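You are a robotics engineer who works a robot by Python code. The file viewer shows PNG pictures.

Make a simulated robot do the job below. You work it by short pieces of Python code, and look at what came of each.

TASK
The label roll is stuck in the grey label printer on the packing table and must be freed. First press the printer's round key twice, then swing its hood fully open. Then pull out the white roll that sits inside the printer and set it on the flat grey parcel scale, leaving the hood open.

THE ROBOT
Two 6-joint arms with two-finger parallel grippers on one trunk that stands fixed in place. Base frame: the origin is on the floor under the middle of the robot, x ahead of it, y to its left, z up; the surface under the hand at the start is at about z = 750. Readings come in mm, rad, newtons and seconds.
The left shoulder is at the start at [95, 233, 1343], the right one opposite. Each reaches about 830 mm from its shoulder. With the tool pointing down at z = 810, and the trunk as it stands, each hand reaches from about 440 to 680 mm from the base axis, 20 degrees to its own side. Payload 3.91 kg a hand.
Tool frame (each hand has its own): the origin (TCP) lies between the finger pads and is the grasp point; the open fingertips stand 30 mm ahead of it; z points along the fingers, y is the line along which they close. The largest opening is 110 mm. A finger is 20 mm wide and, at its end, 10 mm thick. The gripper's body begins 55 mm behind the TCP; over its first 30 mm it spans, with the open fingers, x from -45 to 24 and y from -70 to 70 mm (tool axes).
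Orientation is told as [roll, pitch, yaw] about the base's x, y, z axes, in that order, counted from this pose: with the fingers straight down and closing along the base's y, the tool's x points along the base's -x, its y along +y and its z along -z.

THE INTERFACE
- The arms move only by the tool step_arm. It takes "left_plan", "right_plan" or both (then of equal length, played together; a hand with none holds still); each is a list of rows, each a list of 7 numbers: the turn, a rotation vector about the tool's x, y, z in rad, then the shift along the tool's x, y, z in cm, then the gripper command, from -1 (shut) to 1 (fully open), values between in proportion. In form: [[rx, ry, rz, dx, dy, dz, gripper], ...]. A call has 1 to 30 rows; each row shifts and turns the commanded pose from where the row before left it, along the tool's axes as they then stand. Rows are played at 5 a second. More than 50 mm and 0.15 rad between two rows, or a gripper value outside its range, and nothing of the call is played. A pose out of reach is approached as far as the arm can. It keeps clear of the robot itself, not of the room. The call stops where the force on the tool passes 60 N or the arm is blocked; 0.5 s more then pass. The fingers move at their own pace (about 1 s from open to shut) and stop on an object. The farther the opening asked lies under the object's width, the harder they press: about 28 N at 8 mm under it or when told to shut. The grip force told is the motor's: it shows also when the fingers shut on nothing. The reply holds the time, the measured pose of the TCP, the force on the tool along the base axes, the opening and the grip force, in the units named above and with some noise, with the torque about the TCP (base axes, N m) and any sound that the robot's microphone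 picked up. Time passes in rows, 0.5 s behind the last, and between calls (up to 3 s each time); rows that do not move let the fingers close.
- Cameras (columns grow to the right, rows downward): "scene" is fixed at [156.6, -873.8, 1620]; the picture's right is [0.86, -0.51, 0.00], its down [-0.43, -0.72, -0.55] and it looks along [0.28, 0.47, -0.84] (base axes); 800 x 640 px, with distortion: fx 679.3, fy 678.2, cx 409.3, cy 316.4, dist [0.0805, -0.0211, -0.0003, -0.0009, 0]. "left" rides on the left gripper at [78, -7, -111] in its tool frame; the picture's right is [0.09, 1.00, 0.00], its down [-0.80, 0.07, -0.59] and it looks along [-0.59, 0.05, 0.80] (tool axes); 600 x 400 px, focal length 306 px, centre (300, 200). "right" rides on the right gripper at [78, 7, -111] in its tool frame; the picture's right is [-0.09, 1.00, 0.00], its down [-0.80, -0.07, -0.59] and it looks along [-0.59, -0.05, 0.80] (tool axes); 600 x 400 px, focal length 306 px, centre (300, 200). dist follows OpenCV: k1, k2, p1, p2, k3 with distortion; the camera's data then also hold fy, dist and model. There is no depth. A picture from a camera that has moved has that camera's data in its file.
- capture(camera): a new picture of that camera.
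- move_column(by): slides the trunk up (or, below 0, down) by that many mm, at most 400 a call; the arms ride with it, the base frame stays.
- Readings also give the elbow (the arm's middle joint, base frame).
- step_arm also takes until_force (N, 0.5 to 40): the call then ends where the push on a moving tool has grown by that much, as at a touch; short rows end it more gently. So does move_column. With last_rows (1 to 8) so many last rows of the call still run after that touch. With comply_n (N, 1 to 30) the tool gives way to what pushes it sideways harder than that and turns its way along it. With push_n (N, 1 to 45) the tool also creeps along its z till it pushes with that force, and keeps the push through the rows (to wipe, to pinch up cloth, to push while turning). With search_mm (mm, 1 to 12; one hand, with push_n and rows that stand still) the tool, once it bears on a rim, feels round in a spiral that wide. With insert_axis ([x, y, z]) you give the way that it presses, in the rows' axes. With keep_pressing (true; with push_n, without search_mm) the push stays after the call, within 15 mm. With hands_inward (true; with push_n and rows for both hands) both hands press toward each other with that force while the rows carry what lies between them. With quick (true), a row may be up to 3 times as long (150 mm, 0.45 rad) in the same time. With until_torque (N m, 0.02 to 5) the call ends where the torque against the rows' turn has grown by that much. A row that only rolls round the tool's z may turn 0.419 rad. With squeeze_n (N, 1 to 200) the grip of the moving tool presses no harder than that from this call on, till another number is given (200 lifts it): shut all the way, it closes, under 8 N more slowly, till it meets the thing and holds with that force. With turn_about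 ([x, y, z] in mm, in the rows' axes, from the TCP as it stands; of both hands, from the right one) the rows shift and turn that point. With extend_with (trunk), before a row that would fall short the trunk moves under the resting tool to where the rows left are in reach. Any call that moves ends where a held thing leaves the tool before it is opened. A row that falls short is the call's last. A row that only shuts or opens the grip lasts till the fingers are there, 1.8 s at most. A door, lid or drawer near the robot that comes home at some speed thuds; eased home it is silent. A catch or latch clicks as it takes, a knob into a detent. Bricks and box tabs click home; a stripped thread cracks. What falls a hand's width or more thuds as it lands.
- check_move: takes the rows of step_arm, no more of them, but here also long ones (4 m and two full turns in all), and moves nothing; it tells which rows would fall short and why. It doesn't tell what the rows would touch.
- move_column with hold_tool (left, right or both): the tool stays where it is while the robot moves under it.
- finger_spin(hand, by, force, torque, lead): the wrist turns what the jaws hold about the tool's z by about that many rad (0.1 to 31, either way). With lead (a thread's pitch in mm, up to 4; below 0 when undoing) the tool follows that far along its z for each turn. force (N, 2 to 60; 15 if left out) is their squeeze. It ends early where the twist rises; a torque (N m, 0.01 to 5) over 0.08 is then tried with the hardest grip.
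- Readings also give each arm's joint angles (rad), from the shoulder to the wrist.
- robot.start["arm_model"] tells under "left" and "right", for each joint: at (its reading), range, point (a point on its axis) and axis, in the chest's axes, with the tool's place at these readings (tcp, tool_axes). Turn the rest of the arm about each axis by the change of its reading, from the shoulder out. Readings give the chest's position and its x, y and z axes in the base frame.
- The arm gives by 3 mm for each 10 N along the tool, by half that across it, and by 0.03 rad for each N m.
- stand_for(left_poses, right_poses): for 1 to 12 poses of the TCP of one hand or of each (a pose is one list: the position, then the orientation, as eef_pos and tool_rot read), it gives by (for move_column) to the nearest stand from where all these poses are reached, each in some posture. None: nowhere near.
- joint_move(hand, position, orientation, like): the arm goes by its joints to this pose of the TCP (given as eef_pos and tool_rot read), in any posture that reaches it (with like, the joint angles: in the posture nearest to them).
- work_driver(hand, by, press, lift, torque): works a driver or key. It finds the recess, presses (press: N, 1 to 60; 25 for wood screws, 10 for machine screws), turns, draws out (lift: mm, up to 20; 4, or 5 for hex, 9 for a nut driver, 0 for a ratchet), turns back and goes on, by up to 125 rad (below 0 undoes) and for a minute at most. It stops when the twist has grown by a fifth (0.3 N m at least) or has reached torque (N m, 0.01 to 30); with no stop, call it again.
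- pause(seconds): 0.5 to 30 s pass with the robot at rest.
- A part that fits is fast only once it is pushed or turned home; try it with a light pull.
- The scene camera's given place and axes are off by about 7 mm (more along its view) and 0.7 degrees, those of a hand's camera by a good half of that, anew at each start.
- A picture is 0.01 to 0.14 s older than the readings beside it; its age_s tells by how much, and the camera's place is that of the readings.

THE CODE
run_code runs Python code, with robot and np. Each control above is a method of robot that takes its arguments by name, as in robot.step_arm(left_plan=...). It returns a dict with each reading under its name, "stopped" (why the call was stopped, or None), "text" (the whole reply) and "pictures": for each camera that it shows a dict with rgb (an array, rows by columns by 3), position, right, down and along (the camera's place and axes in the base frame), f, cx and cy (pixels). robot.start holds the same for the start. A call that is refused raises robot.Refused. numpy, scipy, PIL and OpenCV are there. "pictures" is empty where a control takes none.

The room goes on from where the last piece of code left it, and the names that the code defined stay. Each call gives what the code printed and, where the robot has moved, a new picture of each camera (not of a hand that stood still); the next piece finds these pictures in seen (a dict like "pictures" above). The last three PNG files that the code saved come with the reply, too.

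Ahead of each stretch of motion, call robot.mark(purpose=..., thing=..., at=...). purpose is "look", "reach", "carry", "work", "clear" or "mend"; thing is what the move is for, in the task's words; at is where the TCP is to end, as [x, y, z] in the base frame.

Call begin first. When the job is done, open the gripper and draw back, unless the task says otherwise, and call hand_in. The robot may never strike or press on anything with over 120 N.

Request:
begin()

```text
The code runs in /workdir/runs/start0.
time: 0.0
left_eef_pos: [595.7, -71.2, 1075.8]
left_tool_rot: [0.001, 0.003, 0.0]
left_contact_force: [0.1, 0.4, -0.6]
left_torque: [-0.01, 0.01, 0.0]
left_gripper_width: 110.0
left_grip_force: 0.1
left_joint angles: [1.051, -0.374, 0.0, 0.977, -0.087, -1.977, 0.501]
left_elbow: [347.9, 64.9, 1175.6]
right_eef_pos: [359.4, -482.7, 1135.4]
right_tool_rot: [0.001, 0.001, 0.002]
right_contact_force: [-0.5, 0.2, 0.7]
right_torque: [0.01, -0.01, 0.02]
right_gripper_width: 109.8
right_grip_force: 0.0
right_joint angles: [-0.264, 1.855, 0.0, 2.051, 1.709, -1.21, 0.426]
right_elbow: [98.4, -571.2, 1426.9]
trunk travel left (down, up): [-829.0, 111.0]
chest position: [5.6, -5.1, 1333.9]
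chest axes: [[1.0, 0.0002, -0.0037], [-0.0002, 1.0, 0.0029], [0.0037, -0.0029, 1.0]]
at 0 s; pictures: scene, right, left
```

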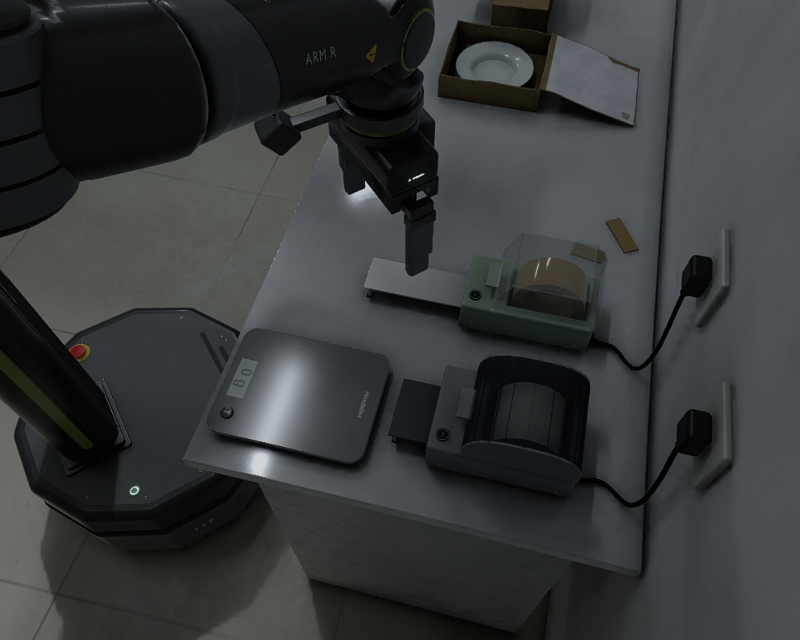

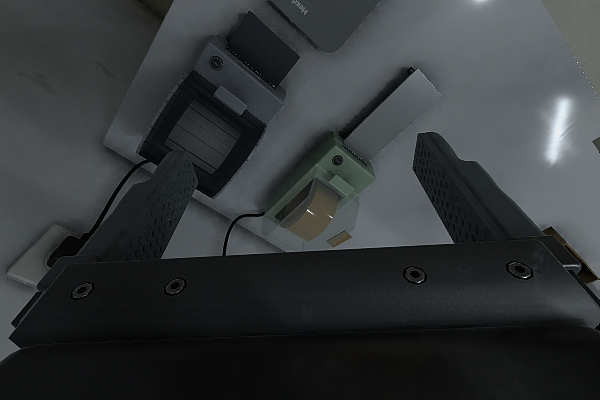

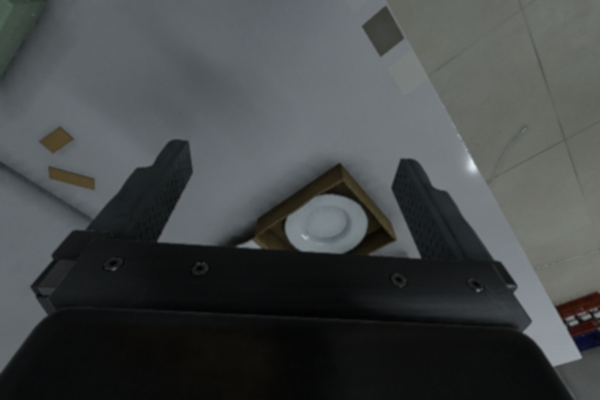

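```python
from PIL import Image
import cv2
st=robot.start
print(st.keys())
for k,p in st['pictures'].items():
    print(k,{a:b for a,b in p.items() if a!='rgb'})
print(st['arm_model'])
def crop(p,box,s,name,gam=0.6):
    im=p['rgb'] if isinstance(p,dict) else p
    a=(255*(np.asarray(im)/255.)**gam).astype(np.uint8)
    I=Image.fromarray(a).crop(box).resize(((box[2]-box[0])*s,(box[3]-box[1])*s),Image.BICUBIC)
    I.save(name)
crop(st['pictures']['scene'],(370,330,630,520),5,'a.png')
crop(st['pictures']['right'],(110,0,330,220),5,'b.png')
```

```text
dict_keys(['stopped', 'text', 'time', 'left_eef_pos', 'left_tool_rot', 'left_contact_force', 'left_torque', 'left_gripper_width', 'left_grip_force', 'left_joint angles', 'left_elbow', 'right_eef_pos', 'right_tool_rot', 'right_contact_force', 'right_torque', 'right_gripper_width', 'right_grip_force', 'right_joint angles', 'right_elbow', 'trunk travel left (down, up)', 'chest position', 'chest axes', 'pictures', 'arm_model'])
scene {'position': array([ 156.6, -873.8, 1620. ]), 'right': array([ 0.861 , -0.5085,  0.    ]), 'down': array([-0.4262, -0.7217, -0.5454]), 'along': array([ 0.2774,  0.4696, -0.8382]), 'f': 679.3, 'cx': 409.3, 'cy': 316.4, 'fy': 678.2, 'dist': array([ 0.0805, -0.0211, -0.0003, -0.0009,  0.    ]), 'model': 'radial', 'age_s': 0.091}
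right {'position': array([ 280.3, -475.2, 1245.5]), 'right': array([0.086 , 0.9963, 0.0014]), 'down': array([ 0.8025, -0.0701,  0.5924]), 'along': array([ 0.5903, -0.0499, -0.8056]), 'f': 305.7, 'cx': 300.0, 'cy': 200.0, 'age_s': 0.04}
left {'position': array([ 517.7,  -77.8, 1188.2]), 'right': array([-9.180e-02,  9.958e-01, -1.000e-04]), 'down': array([0.802 , 0.074 , 0.5927]), 'along': array([ 0.5902,  0.0543, -0.8055]), 'f': 305.7, 'cx': 300.0, 'cy': 200.0, 'age_s': 0.039}
{'left': {'at': [1.05034, -0.37385, 0.0, 0.97773, -0.08674, -1.97676, 0.50108], 'range': [[-1.15192, 2.96706], [-0.40143, 2.56563], [0.0, 0.0], [0.03491, 2.51327], [-2.86234, 2.86234], [-2.00713, 2.00713], [-3.00197, 3.00197]], 'point': [[75.1, 168.9, 0.0], [90.1, 236.7, 8.3], [164.2, 187.6, -47.6], [347.1, 68.8, -160.9], [427.9, 22.8, -141.9], [586.6, -63.4, -62.6], [586.9, -63.7, -117.6]], 'axis': [[0.0009, -0.9696, -0.2446], [0.4942, -0.2122, 0.843], [0.0, 0.0, 0.0], [-0.5071, -0.858, 0.0813], [-0.8045, 0.4374, -0.4019], [-0.4784, -0.8781, 0.002], [-0.0057, 0.0054, 1.0]], 'slides': [False, False, False, False, False, False, False], 'tcp': [587.7, -64.4, -252.6], 'tool_axes': [[-1.0, -0.0022, -0.0057], [-0.0022, 1.0, -0.0054], [0.0057, -0.0054, -1.0]]}, 'right': {'at': [-0.26285, 1.85494, 0.0, 2.05006, 1.70903, -1.20951, 0.42586], 'range': [[-1.15192, 2.96706], [-0.40143, 2.56563], [0.0, 0.0], [0.03491, 2.51327], [-2.86234, 2.86234], [-2.00713, 2.00713], [-3.00197, 3.00197]], 'point': [[75.1, -161.1, 0.9], [70.6, -231.0, 1.7], [71.4, -331.7, 31.3], [92.6, -568.1, 95.4], [180.9, -550.0, 65.7], [349.4, -474.1, -3.4], [349.7, -474.4, -58.4]], 'axis': [[-0.0009, -0.9682, 0.2502], [-0.9666, 0.065, 0.248], [0.0, 0.0, 0.0], [0.2563, 0.2745, 0.9268], [0.8541, 0.3847, -0.3501], [0.413, -0.9107, 0.0068], [0.0061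, -0.0046, -1.0]], 'slides': [False, False, False, False, False, False, False], 'tcp': [350.5, -475.0, -193.4], 'tool_axes': [[-1.0, 0.0001, -0.0061], [0.0001, 1.0, -0.0046], [0.0061, -0.0046, -1.0]]}}
at 0 s; pictures: a.png, b.png
```

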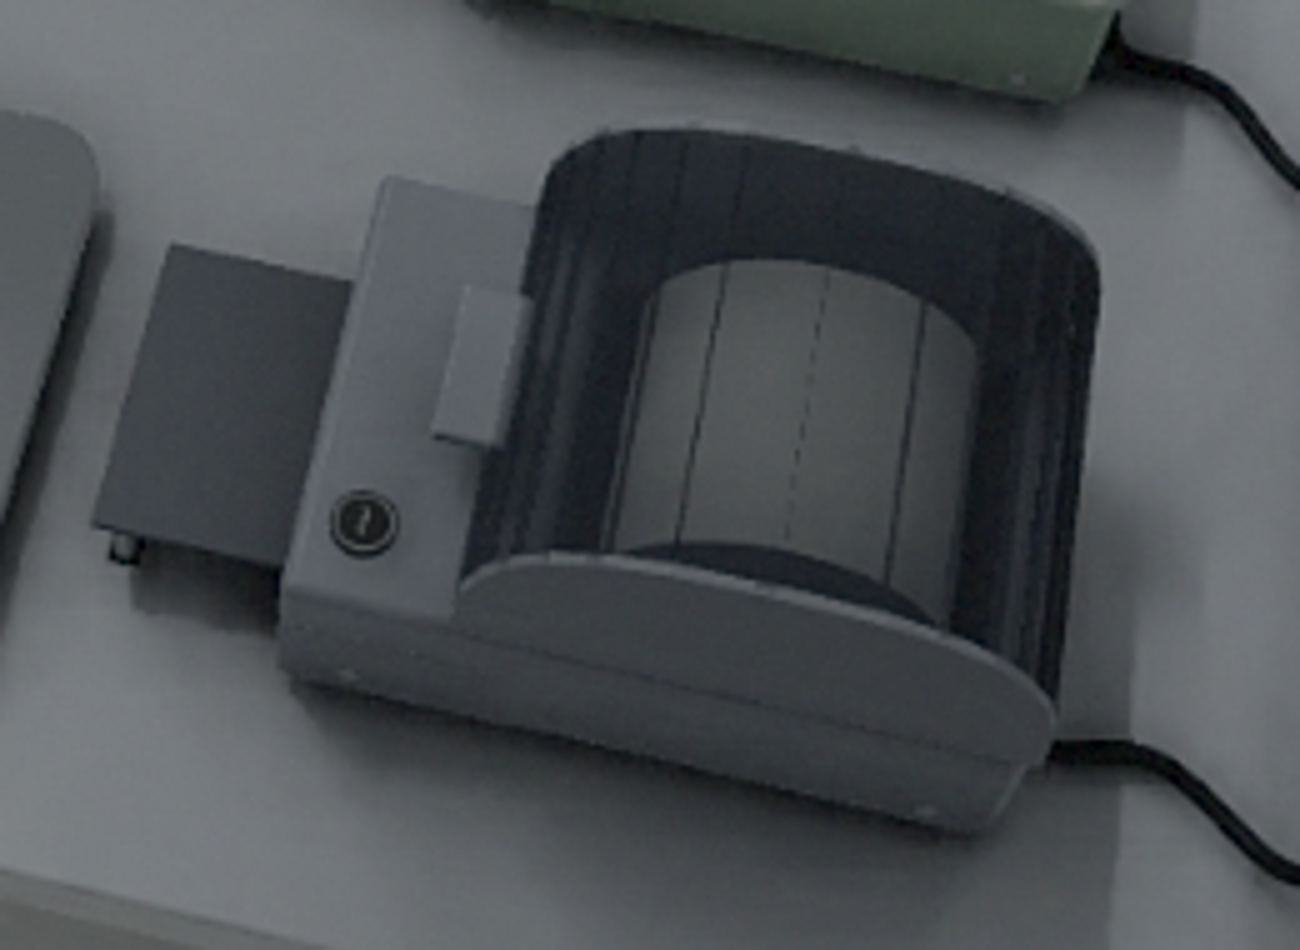

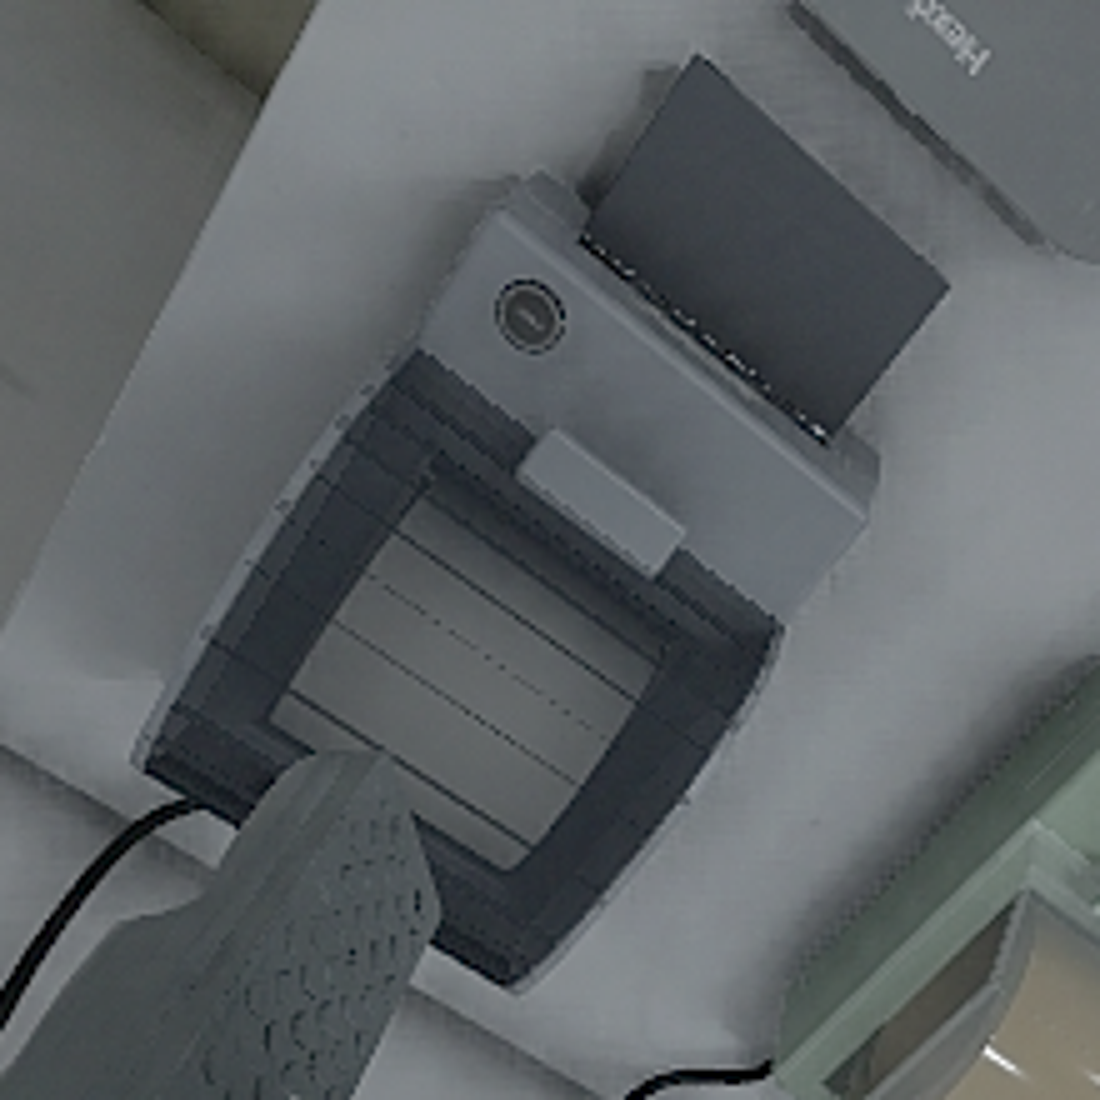

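```python
from scipy.spatial.transform import Rotation as Rot
np.set_printoptions(precision=3,suppress=True)
def ray(p,u,v):
    fx=p['f'];fy=p.get('fy',fx)
    if 'dist' in p:
        K=np.array([[fx,0,p['cx']],[0,fy,p['cy']],[0,0,1]])
        x,y=cv2.undistortPoints(np.array([[[u,v]]],float),K,np.array(p['dist'],float))[0,0]
    else:
        x=(u-p['cx'])/fx;y=(v-p['cy'])/fy
    d=x*np.array(p['right'])+y*np.array(p['down'])+np.array(p['along'])
    return np.array(p['position'],float),d/np.linalg.norm(d)
def proj(p,X):
    X=np.atleast_2d(X)-np.array(p['position'])
    z=X@p['along'];x=X@p['right']/z;y=X@p['down']/z
    if 'dist' in p:
        k1,k2,p1,p2,k3=p['dist'];r=x*x+y*y;c=1+k1*r+k2*r*r+k3*r**3
        x,y=x*c+2*p1*x*y+p2*(r+2*x*x),y*c+p1*(r+2*y*y)+2*p2*x*y
    return np.c_[p['f']*x+p['cx'],p.get('fy',p['f'])*y+p['cy']]
def tri(*rs):
    A=np.zeros((3,3));b=np.zeros(3)
    for o,d in rs:
        M=np.eye(3)-np.outer(d,d);A+=M;b+=M@o
    X=np.linalg.solve(A,b)
    return X,[round(float(np.linalg.norm(np.cross(X-o,d))),1) for o,d in rs]
def onz(p,u,v,z):
    o,d=ray(p,u,v);return o+d*(z-o[2])/d[2]
S0=st['pictures']['scene'];R0=st['pictures']['right']
def cs(u,v):return 370+(u+.5)/5-.5,330+(v+.5)/5-.5
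def cr(u,v):return 110+(u+.5)/5-.5,(v+.5)/5-.5
F={'key':((364,523),(530,316)),'tabFF':((467,286),(688,531)),'tabRF':((530,297),(652,578)),'tabFN':((433,433),(556,428)),'tabRN':((497,446),(518,472)),
'trayF':((172,244),(950,287)),'trayN':((92,524),(697,55)),'bodyF':((385,177),(866,512)),'bodyN':((285,585),(497,210)),'hoodN':((458,612),(417,347))}
for k,(a,b) in F.items():
    print(k,*tri(ray(S0,*cs(*a)),ray(R0,*cr(*b))))
for n,uv in {'tableC':(184,459),'tableC2':(641,571),'wall':(676,0),'sc1':(243,327),'sc2':(392,355),'sc3':(362,466),'sc4':(205,428)}.items():
    print(n,onz(S0,*uv,750),onz(S0,*uv,775))
crop(S0,(180,300,420,490),5,'a.png')
crop(R0,(240,0,480,260),4,'b.png')
crop(S0,(350,200,760,400),3,'c.png')
```

```text
key [ 367.308 -595.39   808.312] [2.8, 2.8]
tabFF [ 421.159 -560.044  827.718] [2.0, 2.0]
tabRF [ 432.6   -572.052  830.281] [2.0, 2.0]
tabFN [ 391.086 -590.141  826.923] [2.2, 2.2]
tabRN [ 401.516 -602.394  829.694] [2.9, 2.9]
trayF [ 376.534 -483.532  769.939] [1.9, 1.9]
trayN [ 314.645 -545.619  771.331] [2.6, 2.6]
bodyF [ 427.391 -512.139  805.875] [2.1, 2.1]
bodyN [ 341.898 -598.352  805.57 ] [2.8, 2.8]
hoodN [ 373.51  -627.782  808.835] [4.0, 4.0]
tableC [  71.39  -429.257  750.   ] [  73.838 -442.031  775.   ]
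tableC2 [ 498.851 -846.289  750.   ] [ 489.016 -847.08   775.   ]
wall [1337.773   15.223  750.   ] [1303.832  -10.324  775.   ]
sc1 [ 219.391 -275.585  750.   ] [ 217.586 -292.776  775.   ]
sc2 [ 388.037 -431.929  750.   ] [ 381.386 -444.627  775.   ]
sc3 [ 269.312 -559.319  750.   ] [ 266.073 -568.356  775.   ]
sc4 [ 111.062 -401.439  750.   ] [ 112.371 -415.013  775.   ]
at 0 s; pictures: a.png, b.png, c.png
```

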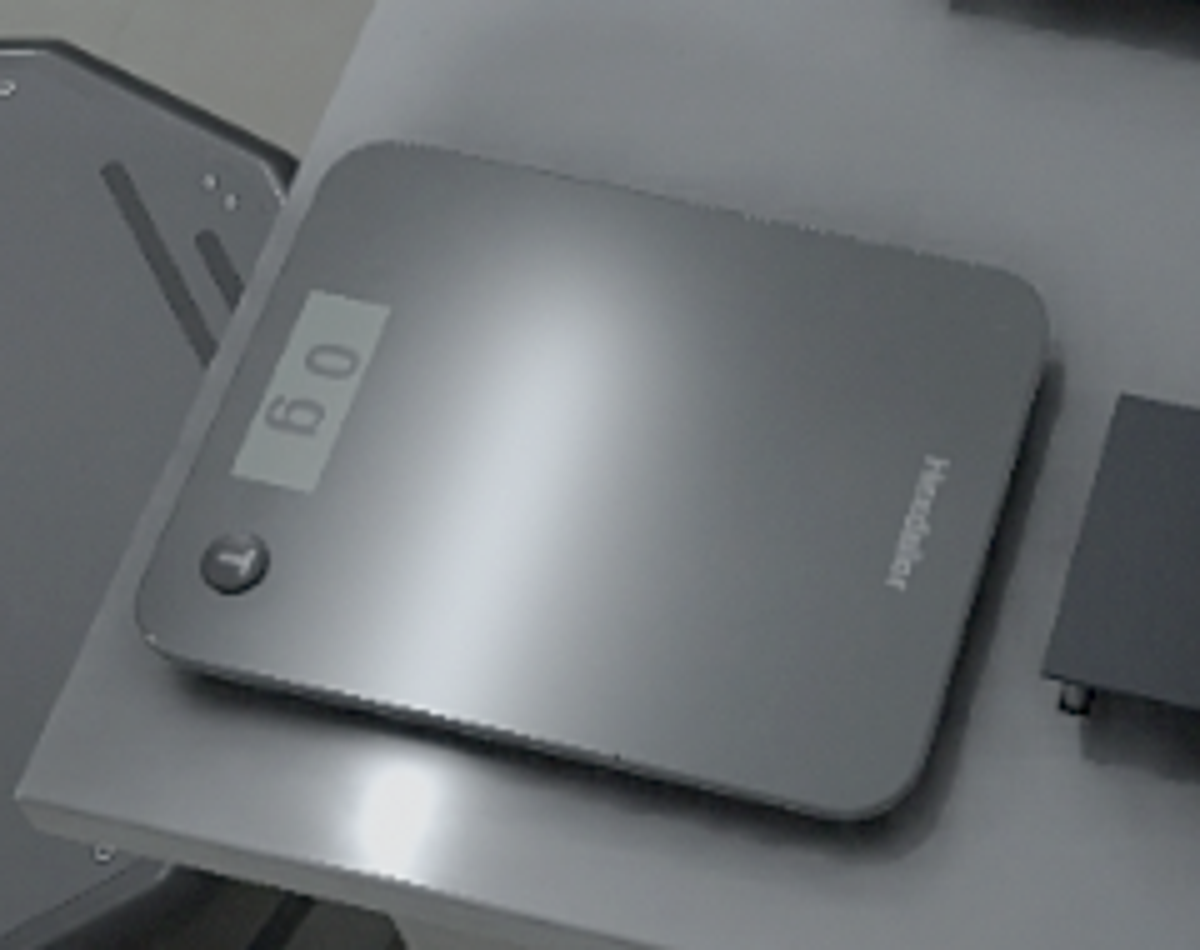

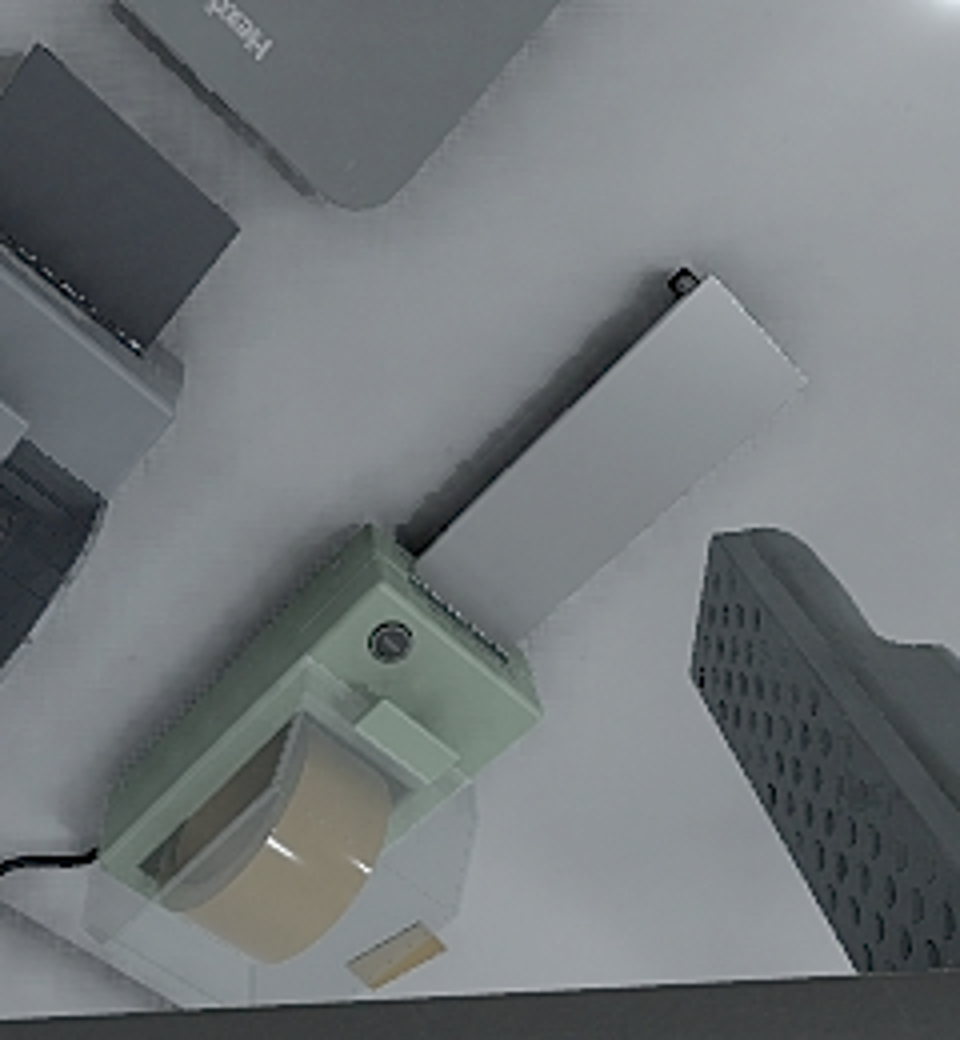

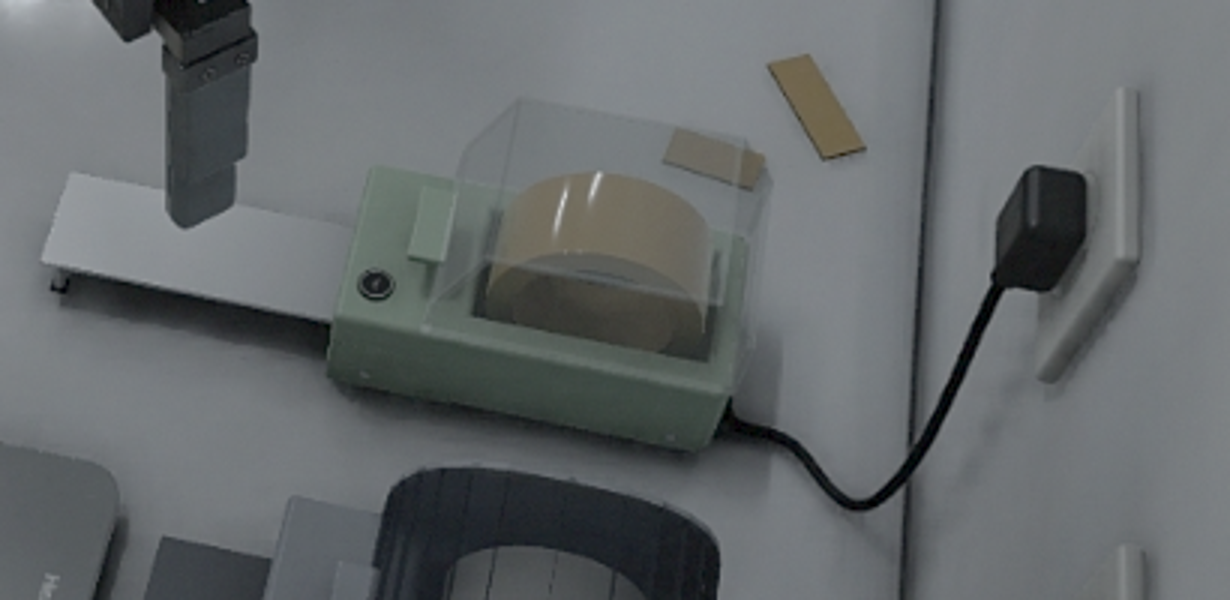

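```python
O=np.array([384.6,-555.2,0]);ang=np.radians(-44.8)
A=np.array([np.cos(ang),np.sin(ang),0]);B=np.array([-np.sin(ang),np.cos(ang),0]);Z=np.array([0,0,1.])
def P(a,b,z):return O+a*A+b*B+z*Z
def loc(X):X=np.array(X)-O;return np.array([X@A,X@B,X[2]])
def onb(p,u,v,b):
    o,d=ray(p,u,v);return o+d*(b-(o-O)@B)/(d@B)
for n,uv in {'bodyN':(285,585),'botF':(280,668),'hoodF':(458,612),'h1':(465,580),'h2':(520,556),'h3':(600,555),'h4':(760,583),'h5':(930,630),'h6':(1020,678),'h7':(1057,718),'hoodR':(1045,768),'bodyR':(1027,768),'botR':(985,832)}.items():
    print(n,loc(onb(S0,*cs(*uv),-61)))
print('wall',loc(onz(S0,641,571,750)),loc(onz(S0,676,0,750)))
RB=np.diag([-1.,1,-1])
def rpy2R(r):return Rot.from_euler('xyz',r).as_matrix()@RB
def R2rpy(R):return Rot.from_matrix(R@RB).as_euler('xyz')
def pose(r,h='right'):return np.array(r[h+'_eef_pos'],float),rpy2R(r[h+'_tool_rot'])
def toolR(tilt,yaw=None):
    # tilt>0: wrist leans toward printer's front
    return rpy2R([0,-np.radians(tilt),ang if yaw is None else yaw])
def rows_from(p,R,poses,g):
    rows=[]
    gs=g if hasattr(g,'__len__') else [g]*len(poses)
    for (q,Q),gg in zip(poses,gs):
        rv=Rot.from_matrix(R.T@Q).as_rotvec();d=R.T@(q-p)/10
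        rows.append([float(x) for x in (*rv,*d,gg)]);p,R=q,Q
    return rows
def ease(n):
    t=np.arange(1,n+1)/n;return t*t*(3-2*t)
def bez(pts,R,Q,n):
    from math import comb
    rv=Rot.from_matrix(R.T@Q).as_rotvec();m=len(pts)-1
    return [(sum(comb(m,i)*(1-s)**(m-i)*s**i*np.array(pts[i]) for i in range(m+1)),R@Rot.from_rotvec(rv*s).as_matrix()) for s in ease(n)]
def gw(w):return w/55-1
print(toolR(30)[:,2])
p,R=pose(st)
rows=rows_from(p,R,bez([p,P(16,-41,1000),P(16,-41,885)],R,toolR(0),12),-1)
print(robot.check_move(right_plan=rows)['text'])
def pl(p,R):return [*map(float,p),*map(float,R2rpy(R))]
print(robot.stand_for(right_poses=[pl(P(16,-41,835),toolR(0)),pl(P(25,0,845),toolR(30)),pl(P(230,0,975),toolR(10)),pl(P(115,0,830),toolR(0)),pl([260,-440,820],toolR(0))])['text'])
```

```text
bodyN [  2.657 -61.    810.725]
botF [  2.536 -61.    753.554]
hoodF [ 46.541 -61.    819.955]
h1 [ 46.94  -61.    840.664]
h2 [ 58.782 -61.    862.513]
h3 [ 76.863 -61.    873.866]
h4 [113.624 -61.    879.419]
h5 [153.222 -61.    875.88 ]
h6 [176.544 -61.    861.217]
h7 [188.671 -61.    843.453]
hoodR [192.349 -61.    811.68 ]
bodyR [188.575 -61.    808.932]
botR [187.63  -61.    760.393]
wall [ 286.18  -126.043  750.   ] [ 274.405 1076.394  750.   ]
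[ 0.355 -0.352 -0.866]
every row is in reach
by: None
at 0 s; pictures: scene
```

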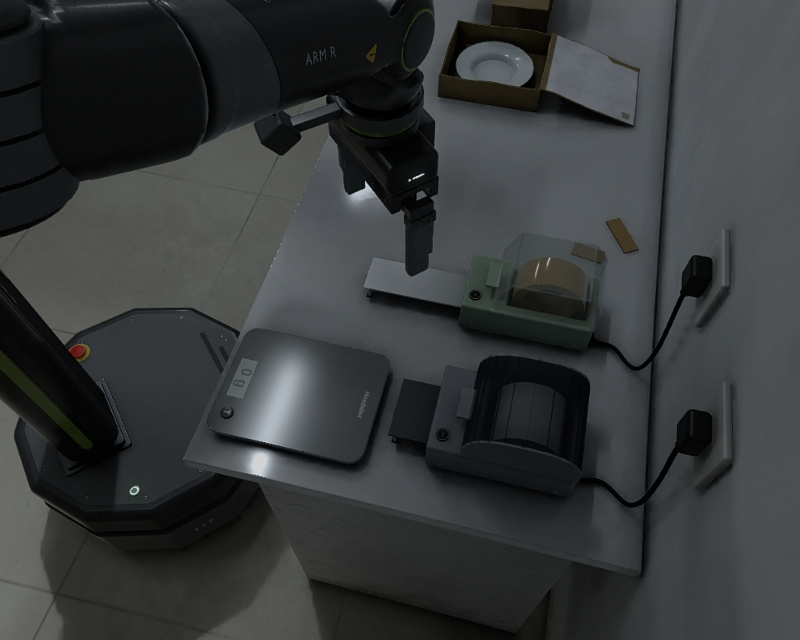

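```python
T={'key':(P(16,-41,835),0),'tab0':(P(35,0,848),0),'tab20':(P(28,0,847),20),'tab30':(P(25,0,845),30),'tab45':(P(20,0,842),45),'tab60':(P(18,0,838),60),
'mid':(P(110,0,960),20),'top':(P(190,0,985),10),'end10':(P(230,0,975),10),'end0':(P(230,0,975),0),'end20':(P(230,0,975),20),'end30':(P(240,0,965),30),'end-10':(P(230,0,975),-10),'roll':(P(115,0,830),0),'roll15':(P(115,0,830),15),'roll30':(P(115,0,830),30),'scale':(np.array([260,-440,820.]),0)}
for k,(q,t) in T.items():
    print(k,q,robot.stand_for(right_poses=[pl(q,toolR(t))])['text'])
```

```text
key [ 367.063 -595.567  835.   ] by: -100.0
tab0 [ 409.435 -579.862  848.   ] by: -200.0
tab20 [ 404.468 -574.93   847.   ] by: 0.0
tab30 [ 402.339 -572.816  845.   ] by: 0.0
tab45 [ 398.791 -569.293  842.   ] by: 0.0
tab60 [ 397.372 -567.883  838.   ] by: 0.0
mid [ 462.653 -632.71   960.   ] by: -100.0
top [ 519.418 -689.08   985.   ] by: -100.0
end10 [ 547.801 -717.266  975.   ] by: None
end0 [ 547.801 -717.266  975.   ] by: None
end20 [ 547.801 -717.266  975.   ] by: None
end30 [ 554.897 -724.312  965.   ] by: -200.0
end-10 [ 547.801 -717.266  975.   ] by: None
roll [ 466.201 -636.233  830.   ] by: -300.0
roll15 [ 466.201 -636.233  830.   ] by: -300.0
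roll30 [ 466.201 -636.233  830.   ] by: -200.0
scale [ 260. -440.  820.] by: 0.0
at 0 s; pictures: scene
```

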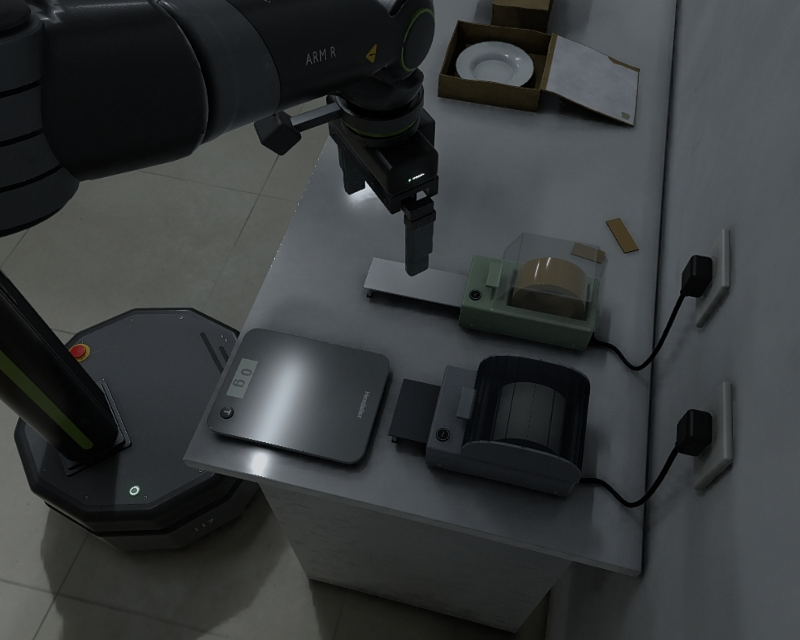

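```python
from scipy.optimize import least_squares
M=st['arm_model']['right'];CP=np.array(st['chest position']);CA=np.array(st['chest axes']).T
idx=[0,1,3,4,5,6]
def fk(q,dz=0):
    Rr=np.eye(3);t=np.zeros(3);pts=[]
    for i,qq in zip(idx,q):
        ax=np.array(M['axis'][i]);pt=np.array(M['point'][i])
        pts.append(CP+CA@(Rr@pt+t)+[0,0,dz])
        Ri=Rot.from_rotvec(ax/np.linalg.norm(ax)*(qq-M['at'][i])).as_matrix()
        t=Rr@(pt-Ri@pt)+t;Rr=Rr@Ri
    return CP+CA@(Rr@np.array(M['tcp'])+t)+[0,0,dz],CA@Rr@np.array(M['tool_axes']).T,pts
lo=np.array([M['range'][i][0] for i in idx]);hi=np.array([M['range'][i][1] for i in idx])
def ik(p,R,q0,dz):
    def f(q):
        a,b,_=fk(q,dz);return np.r_[a-p,300*Rot.from_matrix(b.T@R).as_rotvec()]
    s=least_squares(f,np.clip(q0,lo+1e-4,hi-1e-4),bounds=(lo,hi));return s.x,np.linalg.norm(s.fun)
q0=np.array([M['at'][i] for i in idx])
T={'pre':(P(16,-41,890),0),'key':(P(16,-41,835),0),'tab45':(P(20,0,842),45),'tab60':(P(18,0,838),60),'tab70':(P(16,0,834),70),'mid':(P(80,0,955),45),'top':(P(175,0,980),30),'end20':(P(240,0,970),20),'end30':(P(238,0,968),30),'roll':(P(115,0,845),0),'roll15':(P(115,0,845),15),'roll30':(P(115,0,840),30),'scale':(np.array([260,-440,830.]),15)}
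for dz in (-150,-200,-250):
    q=q0;print(dz)
    for k,(p,t) in T.items():
        q,e=ik(p,toolR(t),q,dz);print('  ',k,q,round(e,1),'elbow',fk(q,dz)[2][2].round())
print(proj(S0,[[596,-71,750],[596,-136,750],[596,-6,750]]))
L0=st['pictures']['left']
print(onz(L0,340,165,800),onz(S0,438,97,750),onz(S0,537,110,750))
```

```text
-150
   pre [-0.13   1.383  1.619  1.379 -1.454  0.797] 0.0 elbow [  79. -580. 1117.]
   key [-0.094  1.213  1.549  1.216 -1.472  0.738] 0.0 elbow [  80. -564. 1061.]
   tab45 [-0.301  1.029  1.971  0.242 -1.154  1.239] 0.0 elbow [  21. -535. 1010.]
   tab60 [-0.349  0.861  1.969 -0.187 -1.042  1.325] 0.0 elbow [  -4. -499.  967.]
   tab70 [-0.366  0.744  1.923 -0.497 -0.938  1.424] 0.0 elbow [ -17. -470.  941.]
   mid [-0.226  1.448  1.93   0.613 -1.115  1.336] 0.0 elbow [  68. -584. 1140.]
   top [ 0.296  1.245  1.389  0.885 -1.385  0.674] 0.0 elbow [ 161. -564. 1086.]
   end20 [ 0.745  1.071  0.761  0.701 -1.467  0.251] 0.0 elbow [ 269. -523. 1095.]
   end30 [ 0.553  1.107  1.01   0.737 -1.335  0.409] 0.0 elbow [ 227. -538. 1073.]
   roll [ 0.37   1.015  1.072  0.938 -1.649  0.453] 0.0 elbow [ 197. -527. 1024.]
   roll15 [ 0.183  1.06   1.34   0.886 -1.421  0.633] 0.0 elbow [ 147. -540. 1021.]
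   roll30 [ 0.034  1.056  1.516  0.684 -1.2    0.813] 0.0 elbow [ 110. -541. 1013.]
   scale [-0.537  1.125  2.358  0.672 -1.411  1.384] 0.0 elbow [ -26. -546. 1056.]
-200
   pre [-0.186  1.57   1.655  1.559 -1.391  0.821] 0.0 elbow [  81. -587. 1132.]
   key [-0.126  1.366  1.614  1.363 -1.458  0.793] 0.0 elbow [  79. -579. 1062.]
   tab45 [-0.33   1.235  2.064  0.365 -1.192  1.376] 0.0 elbow [  31. -566. 1024.]
   tab60 [-0.369  1.039  2.086 -0.073 -1.153  1.411] 0.0 elbow [   4. -535.  967.]
   tab70 [-0.386  0.896  2.056 -0.373 -1.073  1.443] 0.0 elbow [ -12. -506.  929.]
   mid [-0.44   1.869  1.952  0.761 -0.884  1.646] 1.2 elbow [  99. -573. 1229.]
   top [-0.929  2.413  1.32   2.331 -0.42   0.581] 0.0 elbow [ 235. -491. 1310.]
   end20 [-1.152  2.529  0.984  2.862 -0.653  0.172] 42.4 elbow [ 281. -473. 1282.]
   end30 [-1.152  2.514  1.045  2.862 -0.455  0.169] 21.0 elbow [ 277. -477. 1281.]
   roll [-1.152  2.48   1.35   2.862 -0.626  0.179] 53.4 elbow [ 269. -485. 1279.]
   roll15 [-1.152  2.473  1.451  2.688 -0.322  0.343] 29.2 elbow [ 267. -486. 1279.]
   roll30 [-1.152  2.457  1.6    0.851 -0.15   2.16 ] 24.5 elbow [ 263. -490. 1278.]
   scale [-1.037  2.191  2.428  0.464 -0.721  2.432] 0.0 elbow [ 185. -539. 1269.]
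-250
   pre [-0.366  1.87   1.647  1.859 -1.2    0.766] 3.4 elbow [  99. -572. 1180.]
   key [-0.178  1.549  1.652  1.539 -1.401  0.82 ] 0.0 elbow [  81. -587. 1075.]
   tab45 [-0.411  1.538  2.131  0.499 -1.131  1.604] 0.0 elbow [  53. -586. 1074.]
   tab60 [-0.405  1.279  2.18   0.054 -1.226  1.574] 0.0 elbow [  21. -569.  991.]
   tab70 [-0.408  1.096  2.168 -0.246 -1.199  1.532] 0.0 elbow [   0. -544.  936.]
   mid [-0.274  1.869  1.936  0.914 -1.01   1.494] 19.7 elbow [ 100. -572. 1182.]
   top [ 0.453  1.362  1.388  0.978 -1.556  0.642] 0.0 elbow [ 174. -572. 1037.]
   end20 [ 0.93   1.135  0.757  0.644 -1.647  0.213] 0.0 elbow [ 284. -526. 1045.]
   end30 [ 0.715  1.192  1.025  0.748 -1.523  0.374] 0.0 elbow [ 242. -545. 1020.]
   roll [ 0.43   1.159  1.192  1.064 -1.821  0.534] 0.0 elbow [ 196. -550.  973.]
   roll15 [ 0.225  1.25   1.451  1.061 -1.553  0.709] 0.0 elbow [ 146. -566.  983.]
   roll30 [ 0.04   1.305  1.645  0.902 -1.293  0.909] 0.0 elbow [ 108. -574.  993.]
   scale [-0.656  1.869  2.513  0.884 -1.065  1.943] 21.3 elbow [  96. -574. 1175.]
[[392.648 154.291]
 [411.068 177.029]
 [375.068 132.556]]
[733.882   0.485 800.   ] [747.264  17.894 750.   ] [ 887.736 -108.947  750.   ]
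at 0 s; pictures: none, as the robot has not moved
```

```python
def show(r,h='right'):
    p,R=pose(r,h)
    print('t',r['time'],'stop',r['stopped'],'loc',loc(p),'rpy',r[h+'_tool_rot'],'F',r[h+'_contact_force'],'T',r[h+'_torque'],'w',r[h+'_gripper_width'],'g',r[h+'_grip_force'],'q',r[h+'_joint angles'])
    for l in r['text'].split('\n'):
        if not l.startswith(('left_','right_','time','chest','trunk')):print('   >',l)
robot.mark(purpose='reach',thing="printer's round key",at=[float(x) for x in P(16,-41,880)])
r=robot.move_column(by=-150);show(r)
p,R=pose(r)
rows=rows_from(p,R,bez([p,P(10,-35,970),P(16,-41,880)],R,toolR(0),10),-1)
print(robot.check_move(right_plan=rows)['text'])
r=robot.step_arm(right_plan=rows);show(r)
```

```text
t 2.3 stop None loc [-69.747  33.053 985.9  ] rpy [0.001, 0.001, 0.002] F [0.1, -0.7, -0.7] T [0.04, 0.0, -0.02] w 109.8 g 0.0 q [-0.26, 1.857, 0.0, 2.047, 1.716, -1.213, 0.422]
right hand would fall short: row 2 (row 2: the arm can't take that pose from this posture; short by 9.0 mm and 0.035 rad; another posture of the arm reaches the last pose; with extend_with the robot looks for a place from which the rows are in reach)
t 3.6 stop None loc [-58.1    27.285 982.2  ] rpy [-0.003, 0.005, -0.05] F [-0.3, 1.1, 0.8] T [0.01, -0.01, 0.0] w 0.0 g 19.5 q [-0.293, 1.871, 0.0, 2.004, 1.73, -1.185, 0.424]
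   > right hand out of reach, approached as far as the arm can: row 2 (row 2: the arm can't take that pose from this posture; short by 8.0 mm and 0.035 rad)
   > right joints allow a turn about the tool's z of: [2.618, -3.316]
at 4 s; pictures: scene, right, left
```

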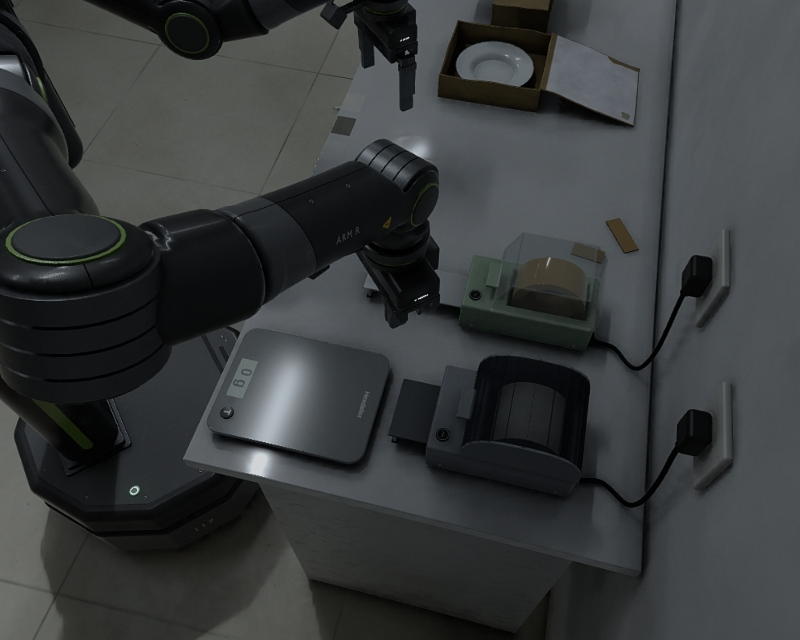

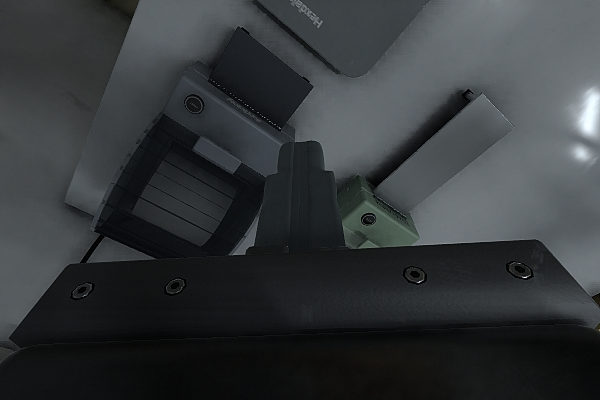

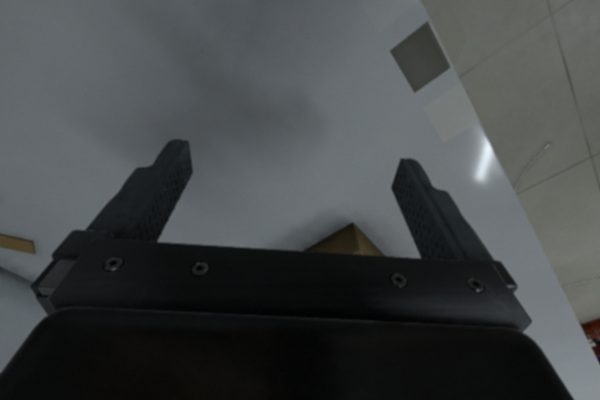

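```python
R1=seen['right'];S1=seen['scene']
def qof(r):return np.array([r['right_joint angles'][i] for i in idx])
def sim(poses,r,q=None):
    q=qof(r) if q is None else q;dz=r['chest position'][2]-CP[2]
    for pp,RR in poses:
        q,e=ik(pp,RR,q,dz);print(loc(pp).round(),q,round(e,1))
p,R=pose(r);print(r['chest position'])
ps=bez([p,P(-45,15,930),P(16,-41,915),P(16,-41,880)],R,toolR(0),10)
qq=qof(r);qq[1]-=.05
sim(ps,r,qq)
rows=rows_from(p,R,ps,-1)
print(robot.check_move(right_plan=rows))
```

```text
[4.1, -4.5, 1181.9]
[-57.  26. 978.] [-0.139  1.67   1.987  1.608 -1.412  0.456] 0.0
[-53.  22. 967.] [-0.139  1.625  1.968  1.57  -1.43   0.493] 0.0
[-44.  14. 953.] [-0.148  1.581  1.929  1.531 -1.437  0.534] 0.0
[-31.   2. 938.] [-0.159  1.541  1.87   1.499 -1.435  0.57 ] 0.0
[-16. -11. 925.] [-0.163  1.503  1.797  1.472 -1.435  0.604] 0.0
[ -2. -25. 912.] [-0.156  1.463  1.724  1.443 -1.44   0.64 ] 0.0
[  9. -34. 900.] [-0.143  1.424  1.666  1.413 -1.448  0.683] 0.0
[ 14. -39. 890.] [-0.132  1.39   1.63   1.385 -1.454  0.732] 0.0
[ 16. -41. 883.] [-0.126  1.366  1.614  1.362 -1.458  0.773] 0.0
[ 16. -41. 880.] [-0.124  1.356  1.61   1.354 -1.46   0.79 ] 0.0
{'stopped': None, 'text': 'every row is in reach', 'every row is in reach': '', 'pictures': {}}
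at 4 s; pictures: scene
```

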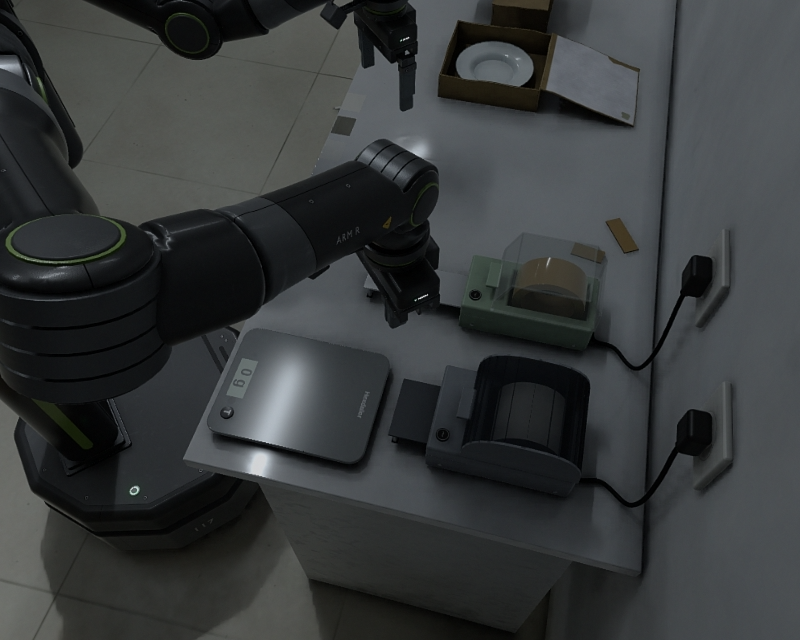

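```python
def go(ps,g,r0=None,**kw):
    global r
    p,R=pose(r) if r0 is None else r0
    rows=rows_from(p,R,ps,g)
    c=robot.check_move(right_plan=rows)['text']
    if 'every row is in reach' not in c:
        raise RuntimeError(c)
    r=robot.step_arm(right_plan=rows,**kw);show(r);return r
go(ps,-1)
R2=robot.capture(camera='right')['pictures']['right']
crop(R2,(200,20,480,240),4,'a.png')
crop(R1,(80,10,330,270),4,'b.png')
```

```text
t 6.7 stop None loc [ 11.09 -43.95 881.2 ] rpy [0.004, 0.006, -0.78] F [-0.1, -0.4, -0.1] T [0.01, -0.02, 0.02] w 0.0 g 19.0 q [-0.175, 1.401, 0.0, 1.642, 1.396, -1.412, 0.808]
   > right joints allow a turn about the tool's z of: [2.094, -3.665]
at 7 s; pictures: scene, right, a.png, b.png
```

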